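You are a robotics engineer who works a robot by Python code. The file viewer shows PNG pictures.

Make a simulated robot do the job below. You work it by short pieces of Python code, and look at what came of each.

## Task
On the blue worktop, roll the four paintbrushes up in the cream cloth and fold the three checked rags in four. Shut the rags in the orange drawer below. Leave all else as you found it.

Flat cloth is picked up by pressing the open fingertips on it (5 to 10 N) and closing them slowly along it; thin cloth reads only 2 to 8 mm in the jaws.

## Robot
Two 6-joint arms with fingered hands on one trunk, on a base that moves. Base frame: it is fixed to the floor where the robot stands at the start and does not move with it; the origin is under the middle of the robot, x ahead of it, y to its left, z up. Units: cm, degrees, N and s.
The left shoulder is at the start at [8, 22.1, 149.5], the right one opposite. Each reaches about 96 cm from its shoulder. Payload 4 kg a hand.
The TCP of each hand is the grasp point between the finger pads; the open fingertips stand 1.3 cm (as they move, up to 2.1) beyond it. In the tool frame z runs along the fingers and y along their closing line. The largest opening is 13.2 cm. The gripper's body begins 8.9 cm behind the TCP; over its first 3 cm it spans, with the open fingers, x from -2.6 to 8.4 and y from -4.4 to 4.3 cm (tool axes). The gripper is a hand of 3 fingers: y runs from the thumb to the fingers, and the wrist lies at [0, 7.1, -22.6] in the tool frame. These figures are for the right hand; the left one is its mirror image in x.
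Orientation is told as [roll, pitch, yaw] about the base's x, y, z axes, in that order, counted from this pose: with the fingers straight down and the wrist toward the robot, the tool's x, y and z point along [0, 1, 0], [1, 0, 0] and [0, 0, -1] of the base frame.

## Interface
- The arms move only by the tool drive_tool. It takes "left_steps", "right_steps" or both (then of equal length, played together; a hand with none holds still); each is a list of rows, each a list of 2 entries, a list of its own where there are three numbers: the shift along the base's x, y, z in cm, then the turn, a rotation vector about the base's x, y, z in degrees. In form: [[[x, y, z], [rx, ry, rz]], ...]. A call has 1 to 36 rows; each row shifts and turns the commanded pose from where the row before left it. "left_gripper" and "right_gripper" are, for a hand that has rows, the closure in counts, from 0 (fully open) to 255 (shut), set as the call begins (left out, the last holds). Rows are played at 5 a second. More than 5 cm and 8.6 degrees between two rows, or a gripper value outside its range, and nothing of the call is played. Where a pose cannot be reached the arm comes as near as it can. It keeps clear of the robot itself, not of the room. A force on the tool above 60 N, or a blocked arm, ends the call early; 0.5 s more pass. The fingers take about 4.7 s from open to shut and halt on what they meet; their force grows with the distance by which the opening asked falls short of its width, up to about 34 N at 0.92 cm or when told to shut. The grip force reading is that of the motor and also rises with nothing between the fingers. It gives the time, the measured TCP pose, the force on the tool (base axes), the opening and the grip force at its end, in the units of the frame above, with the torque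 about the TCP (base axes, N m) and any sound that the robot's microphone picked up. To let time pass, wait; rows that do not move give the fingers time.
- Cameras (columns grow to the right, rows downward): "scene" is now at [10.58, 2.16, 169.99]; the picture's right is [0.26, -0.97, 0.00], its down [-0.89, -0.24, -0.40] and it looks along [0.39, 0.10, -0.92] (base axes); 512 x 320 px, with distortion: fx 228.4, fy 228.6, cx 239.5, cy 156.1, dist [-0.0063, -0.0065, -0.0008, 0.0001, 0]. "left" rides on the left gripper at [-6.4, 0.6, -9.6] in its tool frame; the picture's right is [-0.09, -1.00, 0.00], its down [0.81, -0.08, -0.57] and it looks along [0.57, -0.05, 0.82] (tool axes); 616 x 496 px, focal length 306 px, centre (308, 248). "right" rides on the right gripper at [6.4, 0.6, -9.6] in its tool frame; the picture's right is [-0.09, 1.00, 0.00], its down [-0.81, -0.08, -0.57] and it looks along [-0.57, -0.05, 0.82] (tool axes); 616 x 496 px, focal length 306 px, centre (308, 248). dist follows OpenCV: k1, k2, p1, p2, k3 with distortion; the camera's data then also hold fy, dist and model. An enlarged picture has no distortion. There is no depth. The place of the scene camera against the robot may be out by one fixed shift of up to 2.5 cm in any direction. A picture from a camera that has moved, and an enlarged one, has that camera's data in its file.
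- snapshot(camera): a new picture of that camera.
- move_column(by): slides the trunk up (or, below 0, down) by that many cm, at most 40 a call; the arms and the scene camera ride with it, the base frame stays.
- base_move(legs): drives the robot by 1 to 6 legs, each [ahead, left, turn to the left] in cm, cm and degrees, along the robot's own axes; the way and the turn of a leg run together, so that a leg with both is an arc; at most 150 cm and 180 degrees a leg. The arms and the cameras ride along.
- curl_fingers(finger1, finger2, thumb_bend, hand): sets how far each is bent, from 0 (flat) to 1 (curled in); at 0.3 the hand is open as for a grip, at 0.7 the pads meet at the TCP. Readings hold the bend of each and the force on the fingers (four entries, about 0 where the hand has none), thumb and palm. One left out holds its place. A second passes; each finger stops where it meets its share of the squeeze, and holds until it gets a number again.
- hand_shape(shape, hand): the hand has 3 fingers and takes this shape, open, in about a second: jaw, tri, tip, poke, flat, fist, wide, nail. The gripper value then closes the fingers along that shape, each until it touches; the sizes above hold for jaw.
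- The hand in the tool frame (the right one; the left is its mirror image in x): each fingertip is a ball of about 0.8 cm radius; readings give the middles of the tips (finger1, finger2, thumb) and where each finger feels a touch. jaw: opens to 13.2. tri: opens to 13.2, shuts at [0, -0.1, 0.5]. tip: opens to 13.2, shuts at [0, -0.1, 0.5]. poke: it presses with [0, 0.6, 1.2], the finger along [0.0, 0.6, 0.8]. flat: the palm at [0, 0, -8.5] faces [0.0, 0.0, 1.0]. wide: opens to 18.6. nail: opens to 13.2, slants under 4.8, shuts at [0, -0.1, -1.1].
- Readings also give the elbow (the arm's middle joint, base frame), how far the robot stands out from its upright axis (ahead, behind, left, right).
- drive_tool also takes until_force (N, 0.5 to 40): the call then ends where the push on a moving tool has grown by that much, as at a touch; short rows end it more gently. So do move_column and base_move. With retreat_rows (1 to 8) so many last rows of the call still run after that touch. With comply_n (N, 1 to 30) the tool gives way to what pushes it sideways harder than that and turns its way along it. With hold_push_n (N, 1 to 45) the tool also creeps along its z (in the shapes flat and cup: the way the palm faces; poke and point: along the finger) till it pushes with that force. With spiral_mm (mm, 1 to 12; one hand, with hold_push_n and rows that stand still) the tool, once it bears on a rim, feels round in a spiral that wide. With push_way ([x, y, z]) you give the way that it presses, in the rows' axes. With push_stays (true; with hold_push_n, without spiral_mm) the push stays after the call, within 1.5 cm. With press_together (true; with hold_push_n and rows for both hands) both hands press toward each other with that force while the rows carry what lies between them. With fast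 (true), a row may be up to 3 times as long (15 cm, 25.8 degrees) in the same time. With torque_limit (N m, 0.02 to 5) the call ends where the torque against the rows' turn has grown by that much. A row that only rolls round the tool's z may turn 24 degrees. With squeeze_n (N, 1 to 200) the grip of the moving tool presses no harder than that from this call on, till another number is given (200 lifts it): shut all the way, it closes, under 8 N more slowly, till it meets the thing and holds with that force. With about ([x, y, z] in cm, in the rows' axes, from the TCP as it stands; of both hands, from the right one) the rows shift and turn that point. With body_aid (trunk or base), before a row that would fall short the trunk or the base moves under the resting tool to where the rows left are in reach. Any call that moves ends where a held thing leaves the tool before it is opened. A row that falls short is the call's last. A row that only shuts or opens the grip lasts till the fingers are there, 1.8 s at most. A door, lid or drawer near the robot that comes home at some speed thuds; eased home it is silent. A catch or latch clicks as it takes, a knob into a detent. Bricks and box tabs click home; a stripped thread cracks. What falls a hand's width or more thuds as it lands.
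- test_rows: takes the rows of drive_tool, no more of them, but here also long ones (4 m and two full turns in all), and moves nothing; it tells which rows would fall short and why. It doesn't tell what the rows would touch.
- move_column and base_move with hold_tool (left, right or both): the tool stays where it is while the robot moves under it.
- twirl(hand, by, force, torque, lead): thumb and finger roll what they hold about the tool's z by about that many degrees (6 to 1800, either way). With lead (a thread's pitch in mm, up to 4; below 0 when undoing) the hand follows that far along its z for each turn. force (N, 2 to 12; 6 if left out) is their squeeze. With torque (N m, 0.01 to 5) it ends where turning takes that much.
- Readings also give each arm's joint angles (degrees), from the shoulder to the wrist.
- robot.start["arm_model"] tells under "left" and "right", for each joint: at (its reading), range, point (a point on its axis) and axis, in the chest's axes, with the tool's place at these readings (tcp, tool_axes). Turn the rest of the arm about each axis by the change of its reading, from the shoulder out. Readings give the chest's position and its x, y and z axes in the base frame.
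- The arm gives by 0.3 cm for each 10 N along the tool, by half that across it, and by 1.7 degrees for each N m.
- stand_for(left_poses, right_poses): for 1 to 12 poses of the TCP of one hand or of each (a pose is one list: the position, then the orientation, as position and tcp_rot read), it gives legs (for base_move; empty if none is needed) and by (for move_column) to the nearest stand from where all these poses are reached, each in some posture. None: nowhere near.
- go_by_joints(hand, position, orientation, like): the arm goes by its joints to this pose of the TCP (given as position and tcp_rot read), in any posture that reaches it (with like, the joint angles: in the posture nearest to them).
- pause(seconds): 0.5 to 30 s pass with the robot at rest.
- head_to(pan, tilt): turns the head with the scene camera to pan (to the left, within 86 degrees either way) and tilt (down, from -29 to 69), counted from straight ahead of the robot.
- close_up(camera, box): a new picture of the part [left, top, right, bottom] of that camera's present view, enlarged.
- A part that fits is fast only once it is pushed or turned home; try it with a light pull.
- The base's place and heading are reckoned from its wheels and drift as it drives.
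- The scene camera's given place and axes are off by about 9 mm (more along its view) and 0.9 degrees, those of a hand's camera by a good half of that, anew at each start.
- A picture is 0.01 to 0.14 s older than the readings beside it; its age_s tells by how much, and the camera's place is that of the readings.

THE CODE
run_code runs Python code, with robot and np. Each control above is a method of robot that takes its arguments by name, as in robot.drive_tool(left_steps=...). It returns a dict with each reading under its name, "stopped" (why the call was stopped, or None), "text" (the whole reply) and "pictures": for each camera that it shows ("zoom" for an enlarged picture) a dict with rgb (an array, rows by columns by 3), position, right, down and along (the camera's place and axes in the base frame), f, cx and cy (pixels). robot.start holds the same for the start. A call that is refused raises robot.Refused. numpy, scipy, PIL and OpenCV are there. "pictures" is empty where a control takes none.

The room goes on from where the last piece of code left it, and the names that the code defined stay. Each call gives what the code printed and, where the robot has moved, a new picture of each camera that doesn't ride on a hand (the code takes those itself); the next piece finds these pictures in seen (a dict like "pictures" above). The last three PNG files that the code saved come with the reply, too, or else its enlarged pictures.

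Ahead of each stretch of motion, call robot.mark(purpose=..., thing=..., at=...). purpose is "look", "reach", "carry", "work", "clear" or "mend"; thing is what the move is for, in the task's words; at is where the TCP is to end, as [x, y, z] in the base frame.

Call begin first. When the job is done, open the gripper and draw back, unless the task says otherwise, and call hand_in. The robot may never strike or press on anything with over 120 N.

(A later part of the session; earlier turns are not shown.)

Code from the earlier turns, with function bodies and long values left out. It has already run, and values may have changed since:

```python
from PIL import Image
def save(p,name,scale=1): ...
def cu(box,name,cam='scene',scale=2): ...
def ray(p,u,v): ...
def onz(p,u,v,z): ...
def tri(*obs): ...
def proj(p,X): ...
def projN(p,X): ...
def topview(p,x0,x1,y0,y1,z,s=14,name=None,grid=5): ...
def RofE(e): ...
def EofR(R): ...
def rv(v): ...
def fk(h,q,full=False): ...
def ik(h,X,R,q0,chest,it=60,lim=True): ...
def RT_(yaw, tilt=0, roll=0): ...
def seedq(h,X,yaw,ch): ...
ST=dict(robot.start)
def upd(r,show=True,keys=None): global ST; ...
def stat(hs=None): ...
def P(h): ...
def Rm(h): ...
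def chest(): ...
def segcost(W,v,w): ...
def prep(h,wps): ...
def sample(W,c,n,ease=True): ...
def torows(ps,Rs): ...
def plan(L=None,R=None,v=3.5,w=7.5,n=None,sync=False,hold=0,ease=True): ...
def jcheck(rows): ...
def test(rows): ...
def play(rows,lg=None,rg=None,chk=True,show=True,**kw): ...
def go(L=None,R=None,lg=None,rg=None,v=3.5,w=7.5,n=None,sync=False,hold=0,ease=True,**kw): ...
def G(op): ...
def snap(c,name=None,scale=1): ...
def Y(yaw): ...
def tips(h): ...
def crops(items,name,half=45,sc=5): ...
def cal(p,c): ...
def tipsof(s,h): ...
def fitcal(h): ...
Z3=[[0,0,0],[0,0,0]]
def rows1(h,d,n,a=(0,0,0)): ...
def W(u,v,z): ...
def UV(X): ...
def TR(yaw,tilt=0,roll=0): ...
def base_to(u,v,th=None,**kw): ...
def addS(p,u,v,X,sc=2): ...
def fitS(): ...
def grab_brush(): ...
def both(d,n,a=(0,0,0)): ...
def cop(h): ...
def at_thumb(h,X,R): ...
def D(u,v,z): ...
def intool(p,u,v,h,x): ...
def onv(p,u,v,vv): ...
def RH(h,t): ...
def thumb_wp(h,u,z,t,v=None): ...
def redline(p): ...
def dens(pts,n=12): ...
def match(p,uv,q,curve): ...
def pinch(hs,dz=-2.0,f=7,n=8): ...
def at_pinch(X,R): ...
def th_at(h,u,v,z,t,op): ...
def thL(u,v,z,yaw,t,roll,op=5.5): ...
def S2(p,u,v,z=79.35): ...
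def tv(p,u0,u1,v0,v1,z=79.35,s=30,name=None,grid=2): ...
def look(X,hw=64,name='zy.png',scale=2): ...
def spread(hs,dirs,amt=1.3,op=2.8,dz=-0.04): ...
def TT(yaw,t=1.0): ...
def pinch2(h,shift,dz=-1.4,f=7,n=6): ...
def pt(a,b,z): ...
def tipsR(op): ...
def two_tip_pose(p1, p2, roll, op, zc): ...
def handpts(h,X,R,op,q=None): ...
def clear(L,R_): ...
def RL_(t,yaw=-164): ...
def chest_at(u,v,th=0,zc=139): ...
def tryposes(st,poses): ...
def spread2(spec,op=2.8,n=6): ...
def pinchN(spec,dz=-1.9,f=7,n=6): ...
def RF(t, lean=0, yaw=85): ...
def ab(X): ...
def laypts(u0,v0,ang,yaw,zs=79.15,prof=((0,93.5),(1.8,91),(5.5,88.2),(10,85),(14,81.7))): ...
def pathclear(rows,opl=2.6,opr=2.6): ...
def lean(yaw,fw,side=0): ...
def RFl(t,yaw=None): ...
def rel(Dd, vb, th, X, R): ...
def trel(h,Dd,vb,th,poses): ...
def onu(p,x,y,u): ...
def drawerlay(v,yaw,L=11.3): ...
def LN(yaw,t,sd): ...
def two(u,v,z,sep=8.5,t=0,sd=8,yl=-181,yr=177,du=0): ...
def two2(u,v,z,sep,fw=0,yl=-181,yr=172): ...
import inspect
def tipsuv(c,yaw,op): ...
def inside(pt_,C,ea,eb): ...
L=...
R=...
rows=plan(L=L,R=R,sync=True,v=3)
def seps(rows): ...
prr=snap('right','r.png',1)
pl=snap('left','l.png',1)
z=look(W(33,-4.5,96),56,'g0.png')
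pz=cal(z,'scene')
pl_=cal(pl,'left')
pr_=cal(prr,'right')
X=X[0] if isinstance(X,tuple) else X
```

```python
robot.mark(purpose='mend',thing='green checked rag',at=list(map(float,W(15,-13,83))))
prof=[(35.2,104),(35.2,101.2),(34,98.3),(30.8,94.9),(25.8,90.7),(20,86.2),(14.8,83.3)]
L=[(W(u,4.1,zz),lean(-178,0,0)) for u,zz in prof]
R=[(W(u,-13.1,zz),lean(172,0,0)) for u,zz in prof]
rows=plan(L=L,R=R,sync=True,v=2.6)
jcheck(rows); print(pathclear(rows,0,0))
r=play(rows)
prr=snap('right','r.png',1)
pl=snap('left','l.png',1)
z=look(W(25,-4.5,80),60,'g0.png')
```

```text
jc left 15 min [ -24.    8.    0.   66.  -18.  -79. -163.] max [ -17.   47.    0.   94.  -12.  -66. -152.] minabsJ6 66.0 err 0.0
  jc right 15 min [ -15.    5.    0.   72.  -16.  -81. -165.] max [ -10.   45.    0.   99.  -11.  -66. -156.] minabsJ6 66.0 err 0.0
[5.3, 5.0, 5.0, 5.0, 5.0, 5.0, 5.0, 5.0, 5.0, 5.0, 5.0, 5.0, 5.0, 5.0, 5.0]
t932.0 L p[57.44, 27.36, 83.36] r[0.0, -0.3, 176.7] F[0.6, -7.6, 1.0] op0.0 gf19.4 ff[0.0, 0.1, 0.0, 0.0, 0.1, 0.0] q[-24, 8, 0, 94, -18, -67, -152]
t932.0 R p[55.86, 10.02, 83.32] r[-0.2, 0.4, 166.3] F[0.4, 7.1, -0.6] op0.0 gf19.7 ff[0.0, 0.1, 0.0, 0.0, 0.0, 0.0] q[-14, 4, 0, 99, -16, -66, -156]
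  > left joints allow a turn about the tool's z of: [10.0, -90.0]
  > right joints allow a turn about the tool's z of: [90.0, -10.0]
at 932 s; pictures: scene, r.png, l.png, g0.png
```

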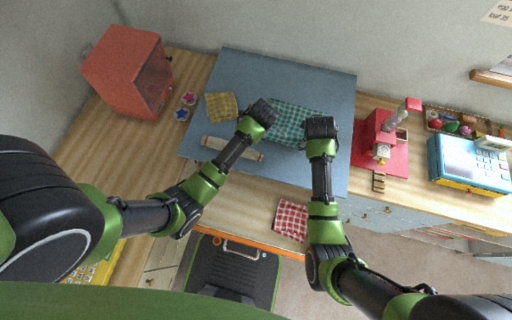

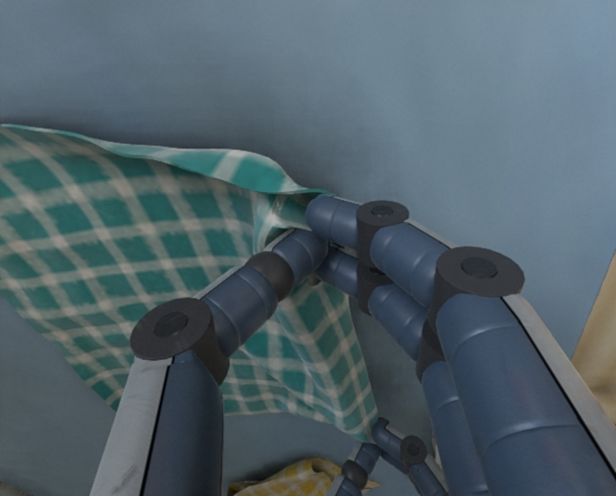

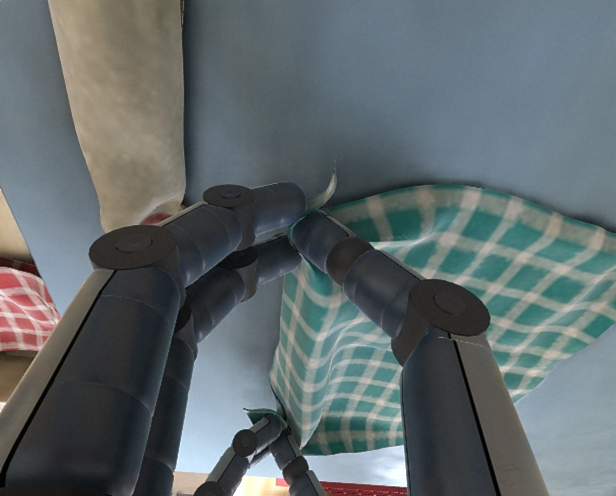

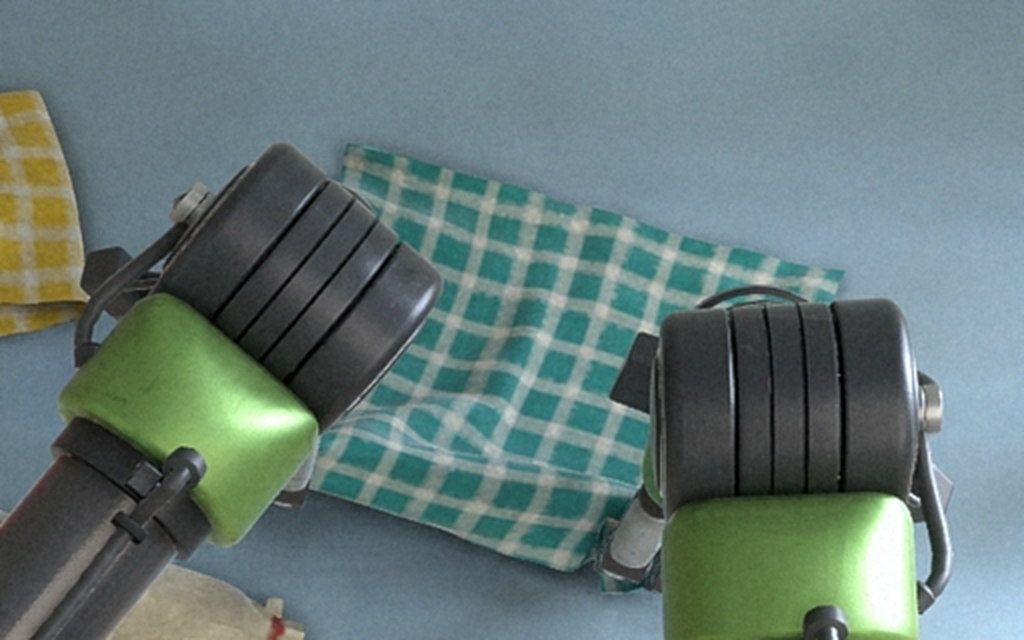

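```python
dl=D(-0.7,-0.35,-2.0)/3; dr=D(-0.7,0.35,-2.0)/3
play({'left':[[list(dl),[0,0,0]]]*3,'right':[[list(dr),[0,0,0]]]*3},chk=False)
robot.mark(purpose='clear',thing='green checked rag',at=list(map(float,W(15,-17,84))))
play({'left':[Z3]*1+[[list(D(0,0.5,0.0)),[0,0,0]]]*4,'right':[Z3]*1+[[list(D(0,-0.6,0.0)),[0,0,0]]]*4},lg=G(2.6),rg=G(2.6),chk=False)
prr=snap('right','r.png',1)
pl=snap('left','l.png',1)
```

```text
t933.3 L p[56.76, 27.2, 81.32] r[-0.2, -0.4, 176.7] F[0.3, -2.3, 1.6] op0.0 gf19.6 ff[0.0, 0.0, 0.0, 0.1, 0.0, 0.1] q[-25, 7, 0, 92, -19, -64, -150]
t933.3 R p[55.11, 10.28, 81.3] r[0.1, 0.4, 166.2] F[0.4, 2.1, 0.2] op0.0 gf19.3 ff[0.0, 0.1, 0.1, 0.0, 0.0, 0.0] q[-15, 3, 0, 97, -17, -63, -154]
  > left joints allow a turn about the tool's z of: [10.0, -90.0]
  > right joints allow a turn about the tool's z of: [90.0, -10.0]
t935.5 L p[56.94, 29.27, 81.21] r[-0.3, -0.1, 176.8] F[0.5, 0.0, 1.1] op2.59 gf0.1 ff[0.0, 0.0, 0.0, 0.0, 0.0, 0.0] q[-23, 6, 0, 93, -18, -63, -152]
t935.5 R p[54.89, 7.88, 81.27] r[0.1, 0.4, 166.1] F[0.2, -0.3, -1.0] op2.72 gf0.0 ff[0.1, 0.0, 0.0, 0.1, 0.0, 0.0] q[-12, 2, 0, 98, -15, -62, -158]
  > left joints allow a turn about the tool's z of: [10.0, -90.0]
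  > right joints allow a turn about the tool's z of: [100.0, -10.0]
at 935 s; pictures: scene, r.png, l.png
```

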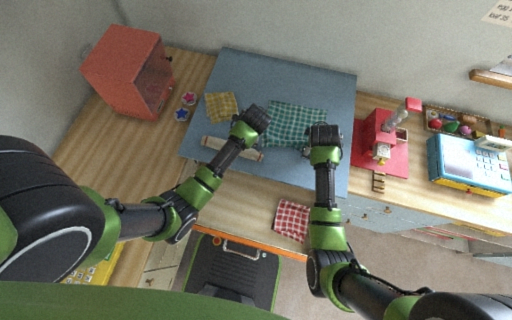

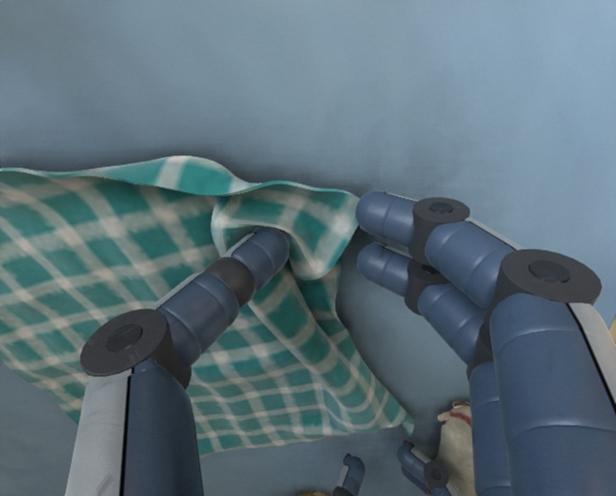

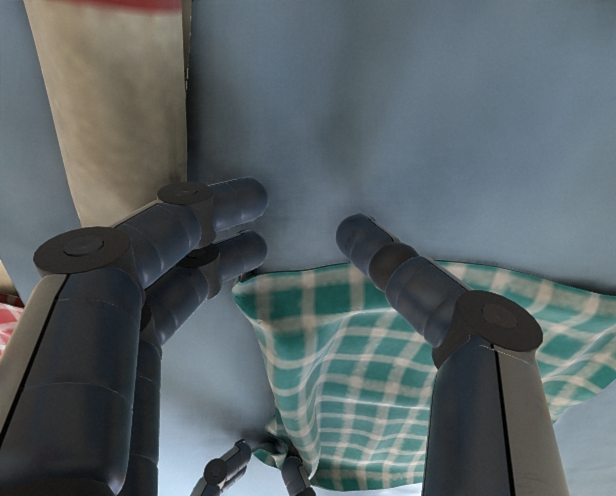

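```python
rows=plan(R=[(W(13.6,-18,81.2),TR(171)),(W(13.4,-20.2,81.6),TR(170)),(W(16,-21.5,85),TR(169)),(W(21,-22,87),TR(168))],
          L=[(W(14.5,6.3,83),TR(-178)),(W(16,7.5,85),TR(-178)),(W(18,9,86.5),TR(-177)),(W(21,10,87),TR(-176))],sync=True,v=2.2)
jcheck(rows)
r=play(rows)
prr=snap('right','r.png',1)
pl=snap('left','l.png',1)
z=look(W(25,-5.5,80),56,'g0.png')
```

```text
jc left 9 min [ -22.    6.    0.   91.  -17.  -69. -160.] max [ -15.   15.    0.   96.  -13.  -64. -153.] minabsJ6 64.0 err 0.0
  jc right 9 min [ -11.    1.    0.   94.  -14.  -68. -166.] max [  -2.   13.    0.  101.  -10.  -62. -159.] minabsJ6 62.0 err 0.0
t937.9 L p[64.13, 32.42, 87.02] r[0.2, 0.0, 178.2] F[-0.2, -0.2, 0.8] op2.59 gf0.1 ff[0.0, 0.0, 0.0, 0.0, 0.1, 0.1] q[-15, 15, 0, 92, -13, -68, -160]
t937.9 R p[61.07, 0.56, 86.94] r[0.0, 0.0, 162.5] F[-0.6, -0.8, -0.5] op2.72 gf0.1 ff[0.1, 0.1, 0.0, 0.0, 0.0, 0.1] q[-2, 13, 0, 94, -10, -68, -166]
  > left joints allow a turn about the tool's z of: [10.0, -90.0]
  > right joints allow a turn about the tool's z of: [100.0, 0.0]
at 938 s; pictures: scene, r.png, l.png, g0.png
```

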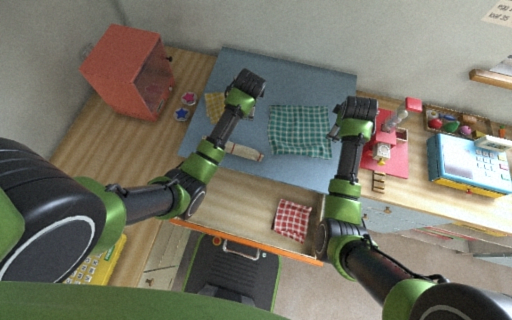

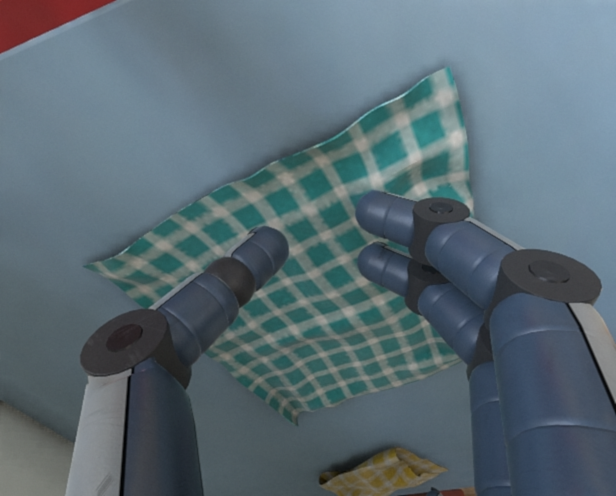

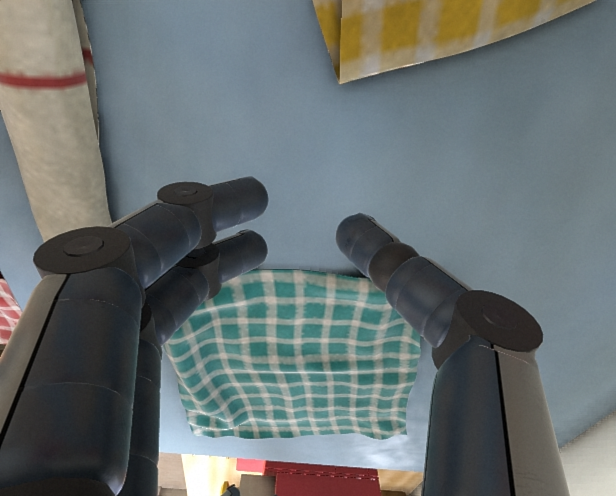

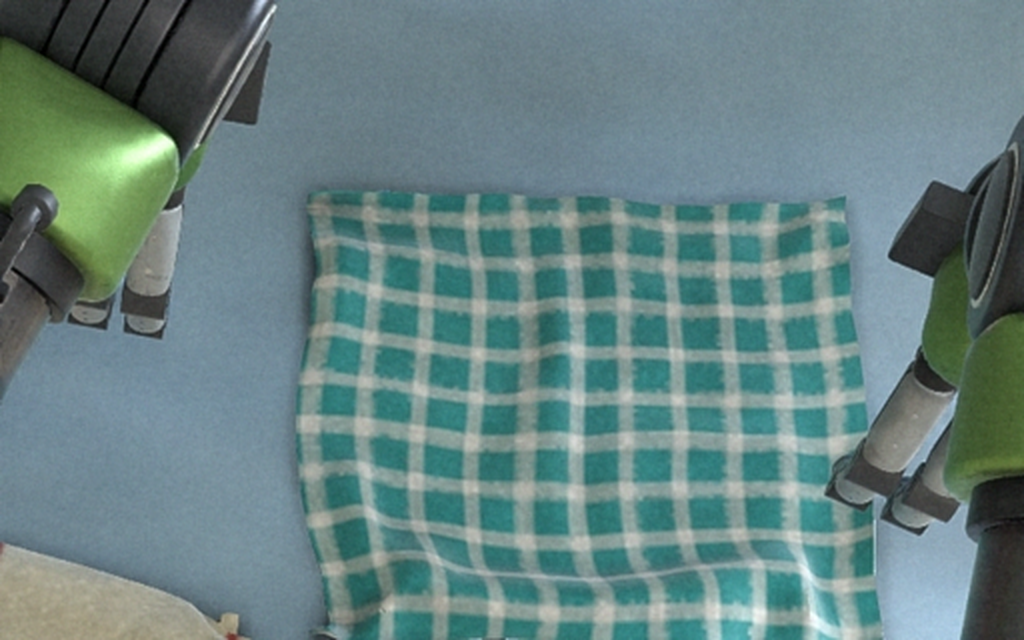

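```python
z=look(W(24,-9,80),60,'g0.png'); pz=cal(z,'scene')
tv(pz,8,42,-26,8,79.4,30,'g1.png')
pr_=cal(prr,'right'); pl_=cal(pl,'left')
tv(pr_,8,42,-30,4,79.4,30,'g2.png')
```

```text
at 938 s; pictures: g0.png, g1.png, g2.png
```

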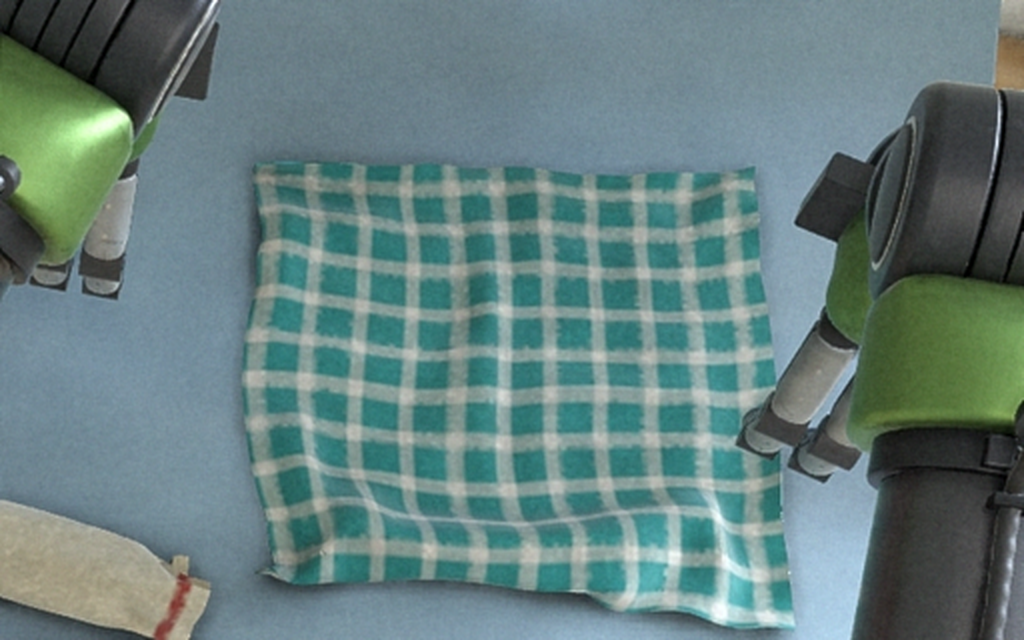

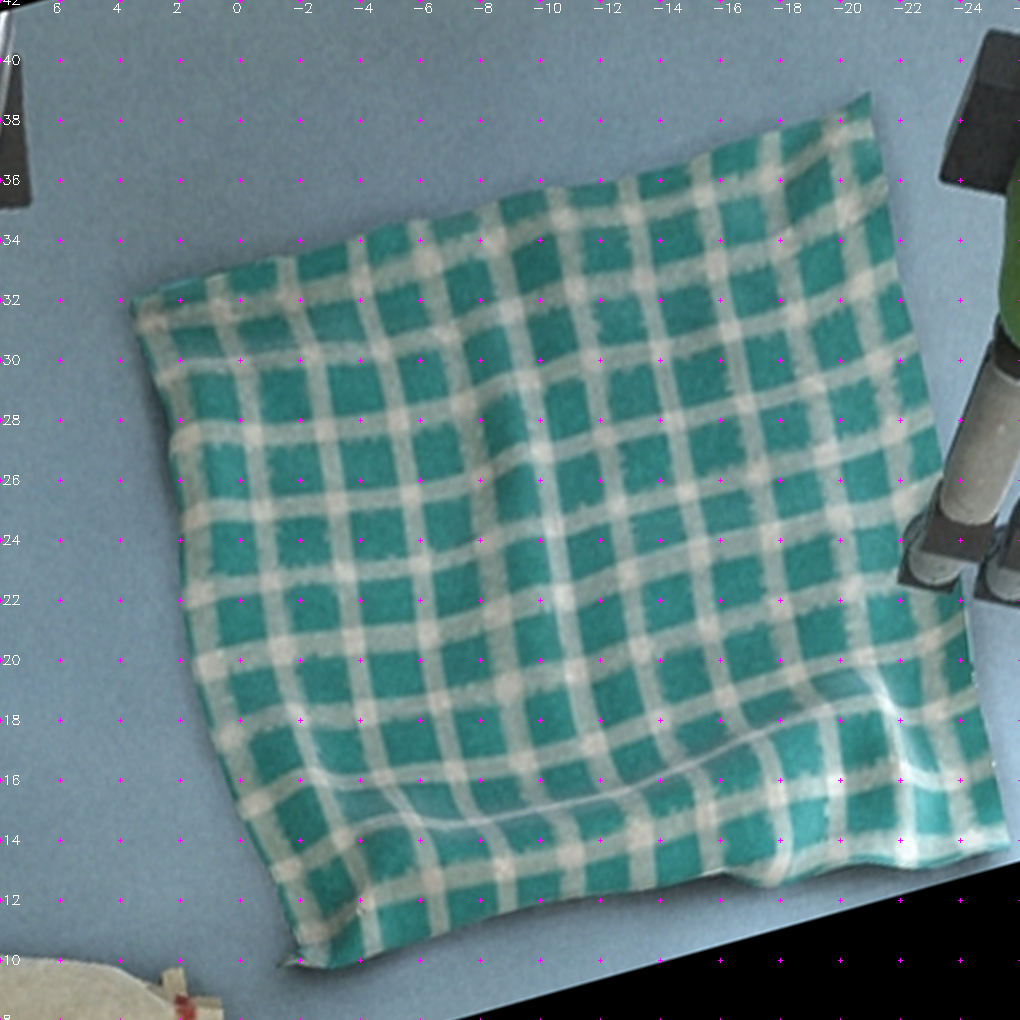

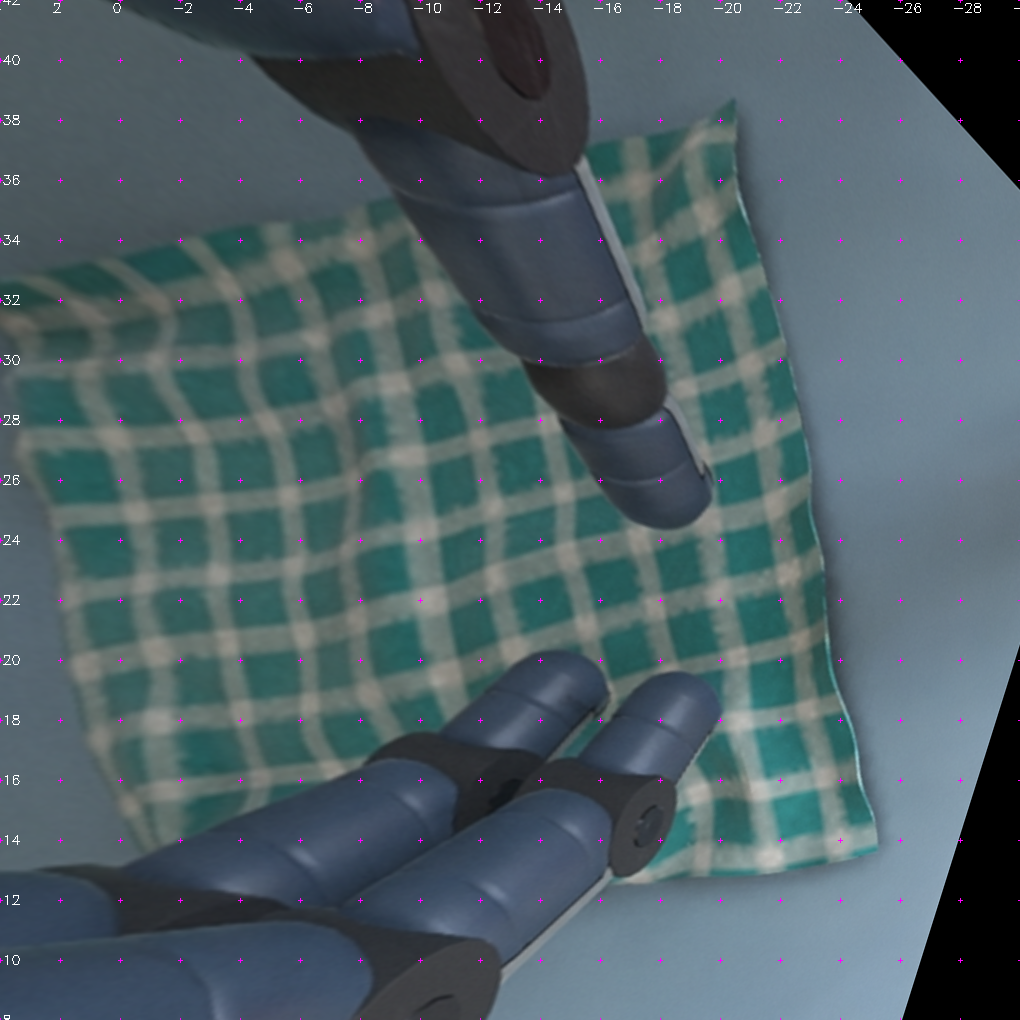

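```python
def q_(h,X,R,ch=None):
    q,e=ik(h,W(*X),R,ST[h+'_joint angles'],ch if ch is not None else chest(),lim=False); return q.round(0),round(e,1)
print('mid L',q_('left',(20.7,-0.6,80.5),TR(-168)))
for y,s in [(172,0),(175,0),(178,-5),(180,-6)]: print('mid R',y,s,q_('right',(25.3,-20.9,80.5),lean(y,0,s)))
print(clear((W(20.7,-0.6,80.5),TR(-168),2.6),(W(25.3,-20.9,80.5),lean(178,0,-5),2.6)))
print('strip',q_('left',(11,6.7,94),TR(-180)),q_('right',(11,-14.7,94),TR(172)),q_('left',(25.5,6.7,82),TR(-180)),q_('right',(25.5,-14.7,82),TR(172)))
for fw in (0,8): print('fold2',q_('left',(19,7.5,80.5),lean(-90,fw)),q_('left',(19,-2,86),lean(-90,fw)),q_('left',(19,-13,82),lean(-90,fw)))
print('two',q_('left',(24,-6.5,80.5),LN(-181,7,-8)),q_('right',(24,-14.5,80.5),LN(175,7,8)))
print(clear((W(24,-6.5,80.5),LN(-181,7,-8),3),(W(24,-14.5,80.5),LN(175,7,8),3)))
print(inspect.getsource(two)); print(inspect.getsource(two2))
```

```text
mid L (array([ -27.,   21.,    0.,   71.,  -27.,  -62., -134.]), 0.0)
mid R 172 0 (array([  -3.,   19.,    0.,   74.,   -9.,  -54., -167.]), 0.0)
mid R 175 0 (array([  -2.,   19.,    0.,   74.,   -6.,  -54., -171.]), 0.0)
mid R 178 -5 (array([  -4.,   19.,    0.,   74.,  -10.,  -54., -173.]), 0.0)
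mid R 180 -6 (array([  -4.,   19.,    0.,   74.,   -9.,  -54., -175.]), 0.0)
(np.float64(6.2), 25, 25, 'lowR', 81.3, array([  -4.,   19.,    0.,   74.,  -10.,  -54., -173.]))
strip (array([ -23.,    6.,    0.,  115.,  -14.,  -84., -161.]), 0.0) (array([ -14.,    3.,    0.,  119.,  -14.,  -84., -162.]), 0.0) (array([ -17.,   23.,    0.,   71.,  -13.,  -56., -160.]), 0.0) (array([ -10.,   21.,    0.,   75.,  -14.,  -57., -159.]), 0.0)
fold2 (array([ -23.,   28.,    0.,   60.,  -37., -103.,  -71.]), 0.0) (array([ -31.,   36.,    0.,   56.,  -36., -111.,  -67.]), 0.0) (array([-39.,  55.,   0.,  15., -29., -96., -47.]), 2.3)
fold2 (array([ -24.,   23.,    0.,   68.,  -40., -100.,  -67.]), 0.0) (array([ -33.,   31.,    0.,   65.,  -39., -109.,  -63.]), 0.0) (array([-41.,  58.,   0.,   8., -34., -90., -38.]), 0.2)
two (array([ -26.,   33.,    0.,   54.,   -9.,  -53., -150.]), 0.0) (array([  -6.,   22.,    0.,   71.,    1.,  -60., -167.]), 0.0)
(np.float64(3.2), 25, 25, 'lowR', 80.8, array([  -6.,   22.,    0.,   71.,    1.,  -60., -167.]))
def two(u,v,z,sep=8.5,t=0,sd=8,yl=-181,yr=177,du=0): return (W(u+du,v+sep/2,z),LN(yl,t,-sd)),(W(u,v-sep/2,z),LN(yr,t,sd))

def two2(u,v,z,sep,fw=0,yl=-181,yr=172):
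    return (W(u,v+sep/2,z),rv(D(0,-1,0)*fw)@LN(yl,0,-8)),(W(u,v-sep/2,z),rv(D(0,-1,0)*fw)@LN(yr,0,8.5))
at 938 s; pictures: none, as the robot has not moved
```

```python
print(q_('left',(20.3,-9,82),lean(-90,8)),q_('left',(20.3,-4,85),lean(-90,10)))
robot.mark(purpose='reach',thing='green checked rag',at=list(map(float,W(25.3,-20.9,80.6))))
rows=plan(L=[(W(20.8,3,85),TT(-171,1)),(W(20.7,-0.5,83),TT(-168,1)),(W(20.7,-0.5,81.7),TT(-168,1))],R=[(W(24.2,-21.3,85),TT(171,1)),(W(25.3,-20.9,83),TT(174,1)),(W(25.3,-20.9,81.7),TT(174,1))],sync=True,v=3)
jcheck(rows); print(pathclear(rows))
r=play(rows)
prr=snap('right','r.png',1); pl=snap('left','l.png',1)
pr_=cal(prr,'right'); pl_=cal(pl,'left')
a=tv(pl_,12,32,-8,6,79.4,30); b=tv(pr_,16,36,-28,-14,79.4,30)
Image.fromarray(np.hstack([a,b])).save('g1.png')
print([UV(t) for t in tips('left')],[UV(t) for t in tips('right')])
```

```text
(array([-38.,  45.,   0.,  32., -35., -98., -48.]), 0.0) (array([ -34.,   34.,    0.,   58.,  -39., -106.,  -58.]), 0.0)
  jc left 7 min [ -27.   16.    0.   73.  -26.  -68. -159.] max [ -16.   22.    0.   90.  -14.  -65. -136.] minabsJ6 65.0 err 0.0
  jc right 7 min [  -3.   14.    0.   76.  -10.  -67. -170.] max [  -2.   20.    0.   92.   -6.  -57. -166.] minabsJ6 57.0 err 0.0
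[18.1, 15.9, 13.5, 11.3, 8.7, 7.8, 7.8]
t940.5 L p[62.89, 22.06, 81.69] r[-0.4, -1.1, -173.4] F[0.4, 0.2, 1.1] op2.59 gf0.1 ff[0.1, 0.0, 0.0, 0.0, 0.0, 0.0] q[-28, 22, 0, 73, -27, -65, -136]
t940.5 R p[65.5, 1.36, 81.76] r[0.1, -1.3, 168.4] F[0.4, -0.7, -0.3] op2.72 gf0.1 ff[0.0, 0.0, 0.0, 0.1, 0.0, 0.0] q[-2, 19, 0, 76, -6, -58, -170]
  > left joints allow a turn about the tool's z of: [30.0, -100.0]
  > right joints allow a turn about the tool's z of: [130.0, 0.0]
[array([18.38,  0.26, 81.18]), array([18.86, -2.1 , 81.25]), array([22.95,  0.  , 81.22])] [array([ 23.14, -21.82,  81.17]), array([ 23.31, -19.5 ,  81.27]), array([ 27.43, -21.03,  81.27])]
at 940 s; pictures: scene, r.png, l.png, g1.png
```

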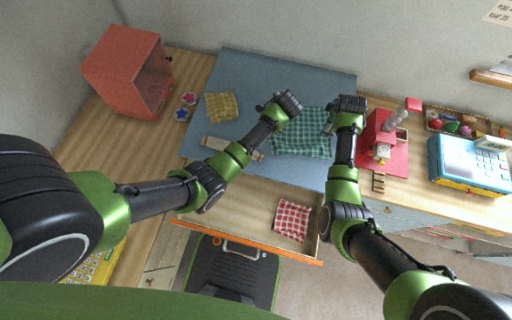

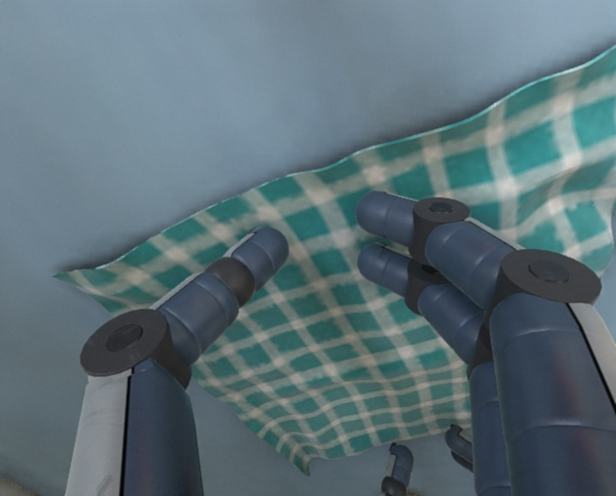

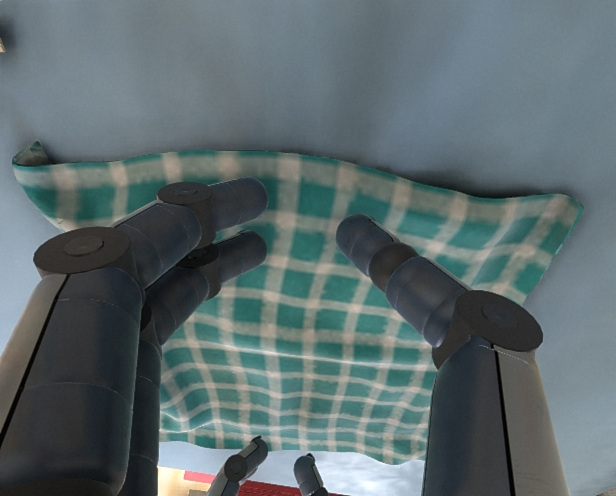

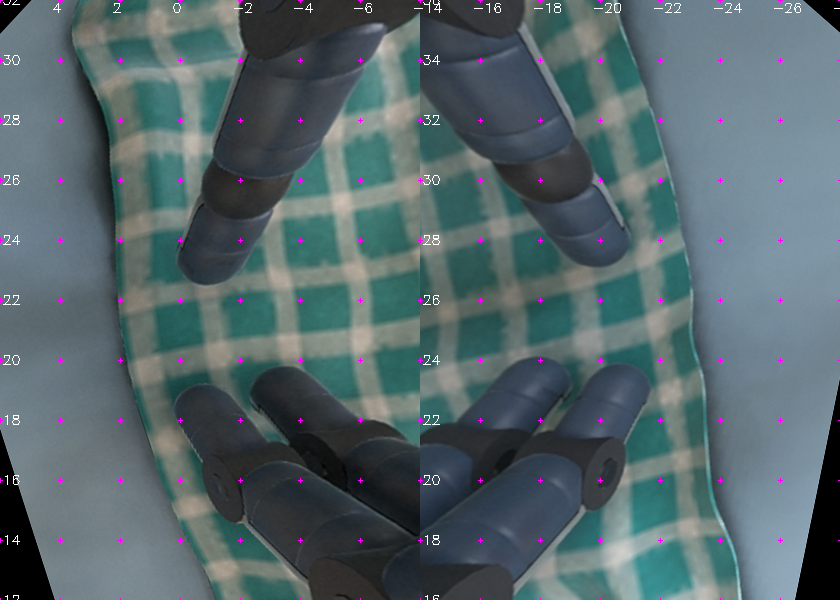

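```python
r=pinchN({'left':[0,0,0],'right':[0,0,0]},dz=-1.6,f=7,n=4)
play({'left':[Z3],'right':[Z3]},lg=255,rg=255,squeeze_n=20,chk=False,show=False)
robot.mark(purpose='work',thing='green checked rag',at=list(map(float,W(13,-11.7,95))))
a0=UV(P('left')); b0=UV(P('right')); print(a0,b0,np.linalg.norm(a0[:2]-b0[:2]))
def pairpose(u,v,z,ang,sep,yl,yr,t=0):
    d=np.array([-np.sin(np.radians(ang)),np.cos(np.radians(ang))])*sep/2
    return (W(u+d[0],v+d[1],z),TT(yl,t)),(W(u-d[0],v-d[1],z),TT(yr,t))
c=(a0+b0)/2
ps=[pairpose(c[0],c[1],86,12.7,20.8,-168,173),pairpose(c[0]-0.3,c[1],92,12,20.8,-169,172),pairpose(c[0]-1.5,c[1]+1,95.5,10,20.8,-171,171),pairpose(17,-5,96.3,4,20.8,-176,170),pairpose(13.3,-1.3,95.5,0,20.8,-180,169)]
rows=plan(L=[p[0] for p in ps],R=[p[1] for p in ps],sync=True,v=2.6)
jcheck(rows); print(pathclear(rows,0,0)); print(seps(rows))
r=play(rows)
prr=snap('right','r.png',1); pl=snap('left','l.png',1)
z=look(W(13,-1.3,88),56,'g0.png')
```

```text
STOPPED: stopped in row 4 (left hand): the force on the tool changed by as much as was asked; the commanded pose now lies on the row's line, as far along as the tool got
  > left joints allow a turn about the tool's z of: [30.0, -100.0]
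  > right joints allow a turn about the tool's z of: [120.0, 0.0]
  > stopped in row 4 (left hand): the force on the tool changed by as much as was asked; the commanded pose now lies on the row's line, as far along as the tool got
  > left joints allow a turn about the tool's z of: [30.0, -90.0]
  > right joints allow a turn about the tool's z of: [120.0, 0.0]
cop [(array([ 0.52, -0.15,  5.4 ]), array([-1.03, -0.24])), (array([-0.33, -1.74,  6.5 ]), array([1.71, 0.97]))]
t946.6 L p[62.87, 22.02, 80.29] r[-0.3, -1.0, -173.4] F[-0.5, -0.5, 6.7] op0.97 gf6.8 ff[0.0, 0.0, 0.1, 0.0, 0.5, 0.1] q[-28, 22, 0, 70, -27, -63, -134]
t946.6 R p[65.53, 1.41, 80.53] r[0.1, -1.1, 168.3] F[-1.3, 0.5, 7.1] op0.0 gf7.1 ff[0.0, 0.1, 0.0, 0.1, 0.0, 0.0] q[-3, 20, 0, 74, -7, -55, -170]
  > left joints allow a turn about the tool's z of: [30.0, -90.0]
  > right joints allow a turn about the tool's z of: [120.0, 0.0]
  > left joints allow a turn about the tool's z of: [30.0, -90.0]
  > right joints allow a turn about the tool's z of: [120.0, 0.0]
[20.69 -0.52 80.26] [ 25.32 -20.76  80.46] 20.76974963739332
  jc left 14 min [ -27.    9.    0.   71.  -27.  -85. -165.] max [ -18.   23.    0.  114.  -12.  -64. -135.] minabsJ6 64.0 err 0.0
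  jc right 14 min [ -17.    9.    0.   75.  -18.  -87. -169.] max [  -3.   21.    0.  114.   -7.  -56. -157.] minabsJ6 56.0 err 0.0
[7.5, 7.5, 7.5, 7.5, 7.5, 7.5, 7.6, 7.7, 7.8, 8.0, 8.1, 8.3, 8.4, 8.4]
[20.8, 20.8, 20.8, 20.8, 20.8, 20.8, 20.8, 20.8, 20.8, 20.8, 20.8, 20.8, 20.8, 20.8]
t950.8 L p[56.44, 32.4, 95.25] r[0.2, -0.2, 174.5] F[0.5, -0.5, 1.2] op0.83 gf19.8 ff[0.0, 0.0, 0.0, 0.1, 0.0, 0.0] q[-18, 8, 0, 115, -12, -85, -164]
t950.8 R p[54.39, 11.56, 95.26] r[-0.1, 0.2, 163.6] F[0.1, -0.2, -0.3] op0.0 gf3.1 ff[0.0, 0.0, 0.0, 0.0, 0.0, 0.1] q[-17, 8, 0, 115, -18, -86, -157]
  > left joints allow a turn about the tool's z of: [0.0, -70.0]
  > right joints allow a turn about the tool's z of: [60.0, -10.0]
at 952 s; pictures: scene, r.png, l.png, g0.png
```

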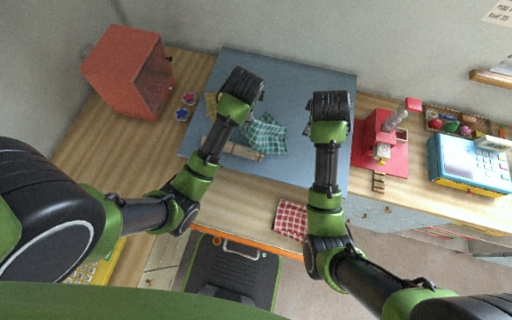

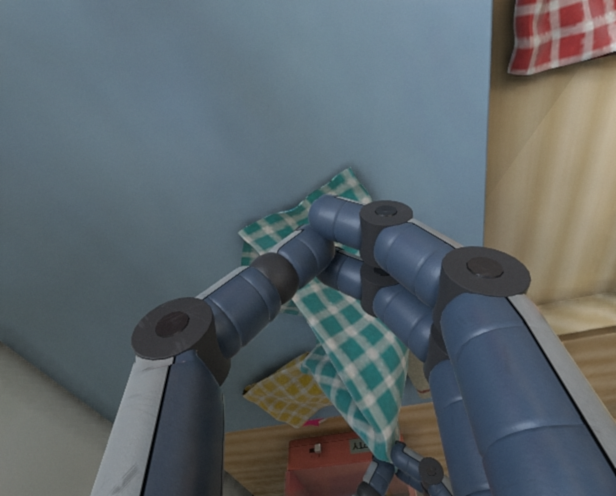

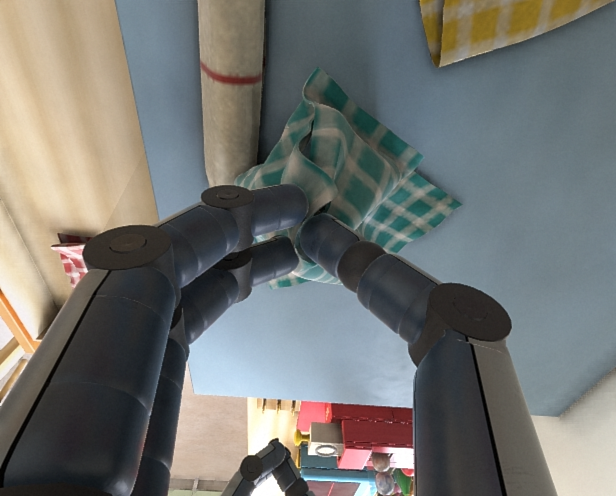

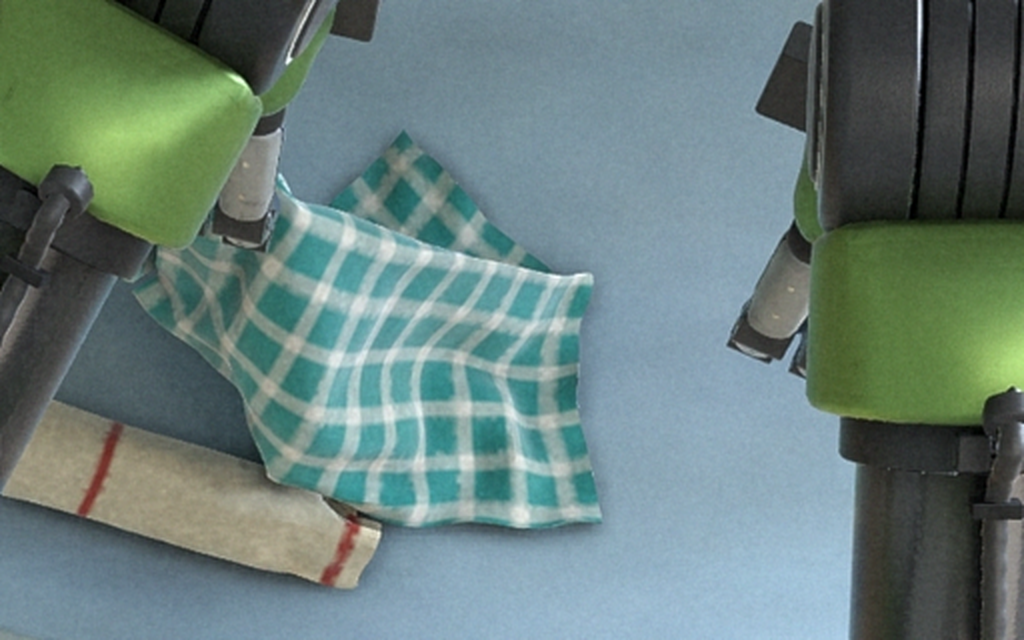

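```python
z=look(W(17,-2,80),40,'g0.png'); pz=cal(z,'scene')
tv(pz,6,32,-14,12,79.6,34,'g1.png')
zr=cu([220,150,440,288],'g2.png','right',2)
print({k:v for k,v in ST.items() if 'right' in k and ('grip' in k or 'bend' in k or 'open' in k)})
print({k:v for k,v in ST.items() if 'left' in k and ('grip' in k or 'bend' in k or 'open' in k)})
```

```text
{'right_opening': 0.0, 'right_gripper_force': 3.1, 'right_bend': [0.72, 0.72, 0.72]}
{'left_opening': 0.83, 'left_gripper_force': 19.8, 'left_bend': [0.71, 0.71, 0.68]}
at 952 s; pictures: g0.png, g1.png, g2.png
```

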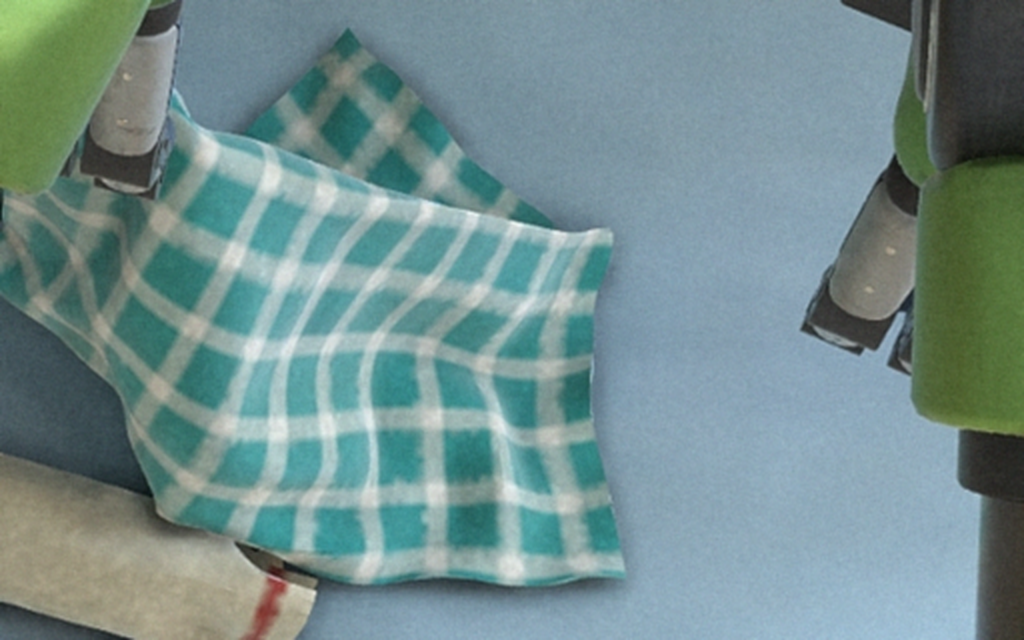

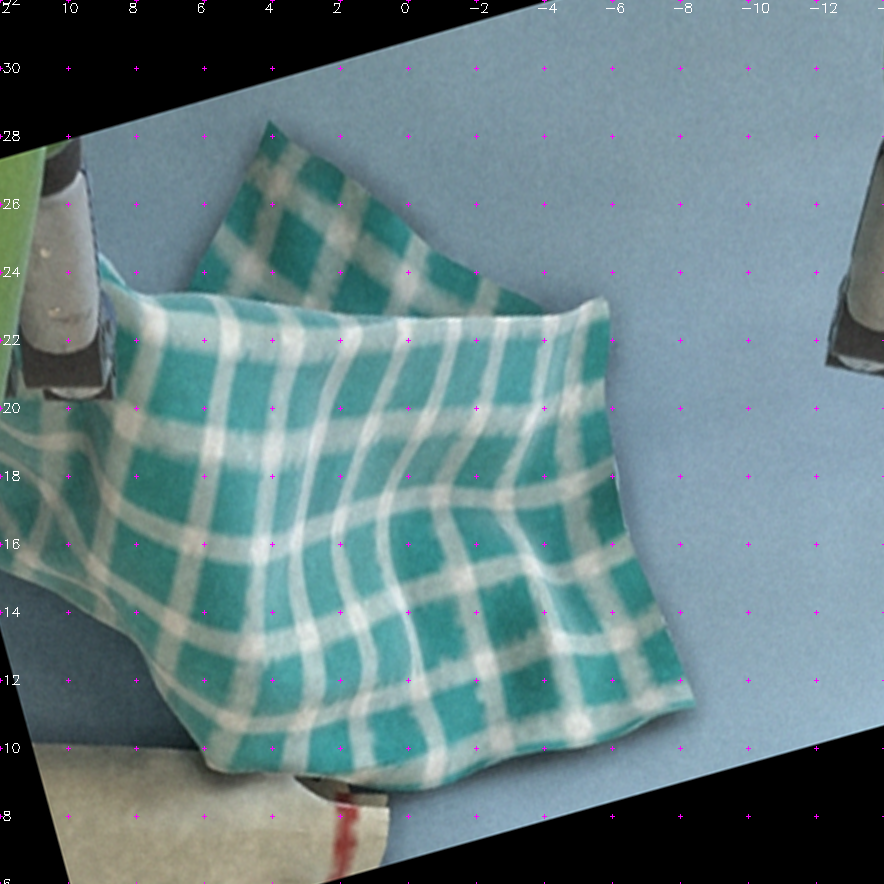

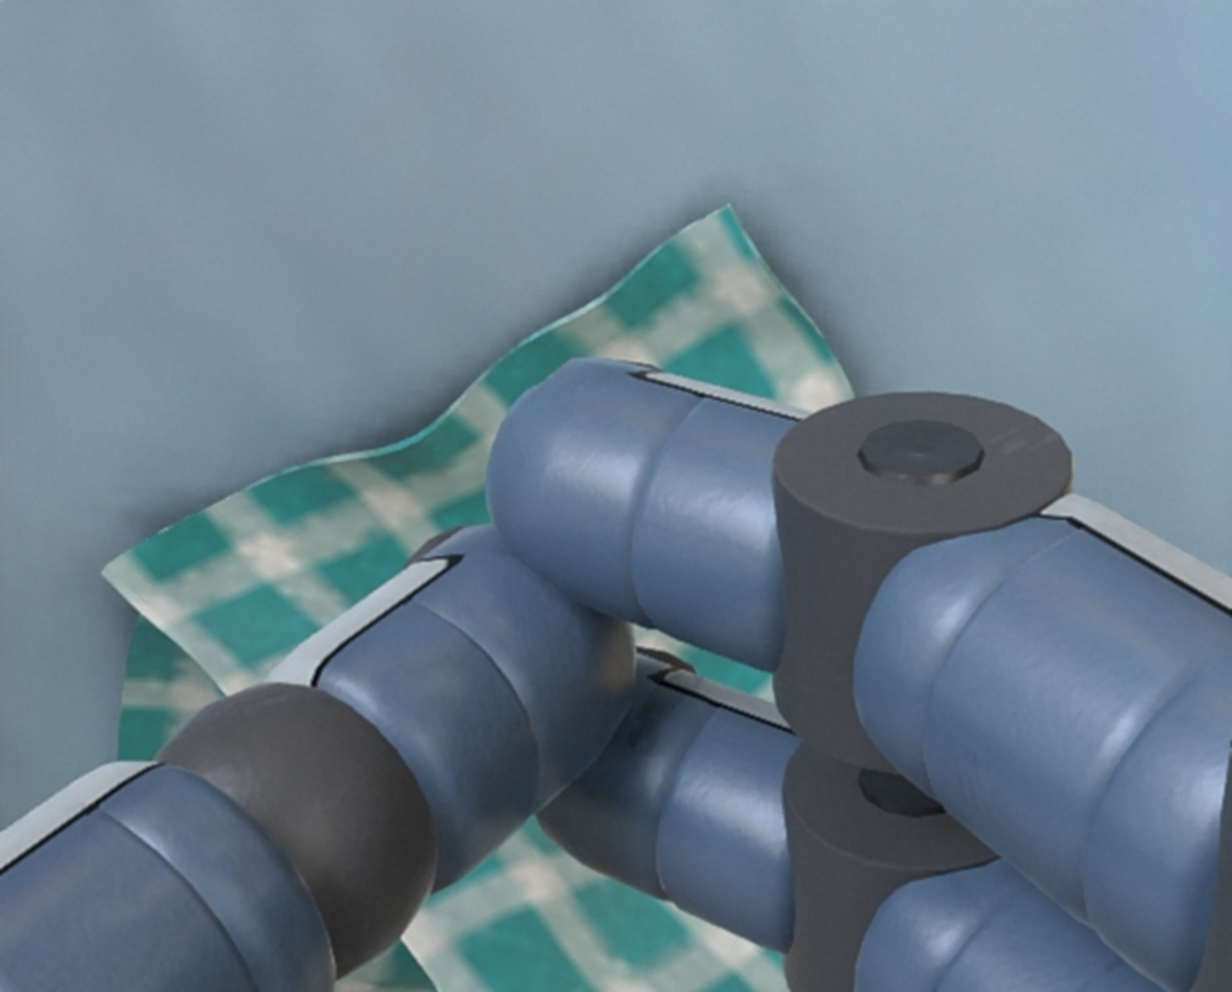

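```python
zr_=cal(zr,'right'); pl_=cal(pl,'left')
E,err=tri((pz,611/2,231/2),(zr_,103/2,573/2)); print('end',UV(E),err)
X,err=tri((pz,625/2,578/2),(zr_,729/2,205/2)); print('near corner',UV(X),err)
X,err=tri((pz,560/2,300/2),(zr_,262/2,552/2)); print('x',UV(X),err)
Lp=P('left'); d=(Lp+np.array([0,0,0.3])-E); print(np.linalg.norm(d)); d/=np.linalg.norm(d)
for s_ in (1.5,2.1,2.6): print(s_,UV(E+d*s_))
Ls=(P('left'),Rm('left'),0)
for y in (180,188,194):
    print(y,clear(Ls,(W(21.3,-4,81),TR(y),3)))
for Lq in [(17,11,95.3),(20,12,95.3),(22,12.3,95.3)]:
    print(Lq,np.linalg.norm(W(*Lq)-E),clear((W(*Lq),TR(-178),0),(W(22,-4,81),TR(185),3)),q_('left',Lq,TR(-178)))
```

```text
end [22.29 -5.67 81.07] [0.06410564600036388, 0.0641056460003417]
near corner [11.22 -8.4  79.73] [0.10464459257462426, 0.10464459257463508]
x [20.06 -4.68 79.92] [0.04811794964153749, 0.048117949641542375]
22.621725028397886
1.5 [21.69 -4.69 82.03]
2.1 [21.45 -4.29 82.41]
2.6 [21.26 -3.96 82.73]
180 (np.float64(5.0), 17, 25, 'lowR', 81.9, array([ -22.,   18.,    0.,   76.,  -16.,  -58., -154.]))
188 (np.float64(6.0), 17, 25, 'lowR', 81.9, array([ -21.,   18.,    0.,   77.,  -10.,  -56., -165.]))
194 (np.float64(6.7), 15, 25, 'lowR', 81.9, array([ -20.,   18.,    0.,   77.,   -5.,  -55., -173.]))
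(17, 11, 95.3) 22.55104422117912 (np.float64(7.3), 19, 25, 'lowR', 81.9, array([ -21.,   19.,    0.,   75.,  -12.,  -56., -161.])) (array([ -15.,   13.,    0.,  108.,  -11.,  -83., -166.]), 0.0)
(20, 12, 95.3) 22.806888483338668 (np.float64(8.6), 19, 25, 'lowR', 81.9, array([ -21.,   19.,    0.,   75.,  -12.,  -56., -161.])) (array([ -13.,   17.,    0.,  103.,   -9.,  -81., -167.]), 0.0)
(22, 12.3, 95.3) 22.92787153364507 (np.float64(9.1), 2, 24, 'lowR', 81.9, array([ -21.,   19.,    0.,   75.,  -12.,  -56., -161.])) (array([ -12.,   19.,    0.,   99.,   -9.,  -79., -168.]), 0.0)
at 952 s; pictures: none, as the robot has not moved
```

```python
robot.mark(purpose='mend',thing='green checked rag',at=list(map(float,W(21.5,-4.3,81.2))))
Rr=lean(189,0,4)
rows=plan(R=[(W(18.5,-8.5,89),lean(181,0,3)),(W(21.3,-4.8,85),Rr),(W(21.5,-4.3,82.8),Rr),(W(21.5,-4.3,81.3),Rr)],v=2.8)
jcheck(rows); print(pathclear(rows,0,3.2))
r=play(rows,rg=G(3.2))
prr=snap('right','r.png',1)
z=look(W(21,-4,80),30,'g0.png')
```

```text
jc right 9 min [ -18.    9.    0.   78.  -17.  -84. -169.] max [ -16.   17.    0.  113.   -3.  -55. -157.] minabsJ6 55.0 err 0.0
[8.8, 8.9, 9.2, 9.0, 8.4, 7.4, 7.1, 7.5, 7.9]
t954.3 R p[63.32, 18.23, 81.28] r[-3.9, 0.4, -176.7] F[-0.2, -0.6, 0.1] op3.44 gf0.1 ff[0.1, 0.0, 0.0, 0.0, 0.1, 0.0] q[-18, 17, 0, 79, -4, -55, -168]
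  > right joints allow a turn about the tool's z of: [340.0, 0.0]
at 955 s; pictures: scene, r.png, g0.png
```

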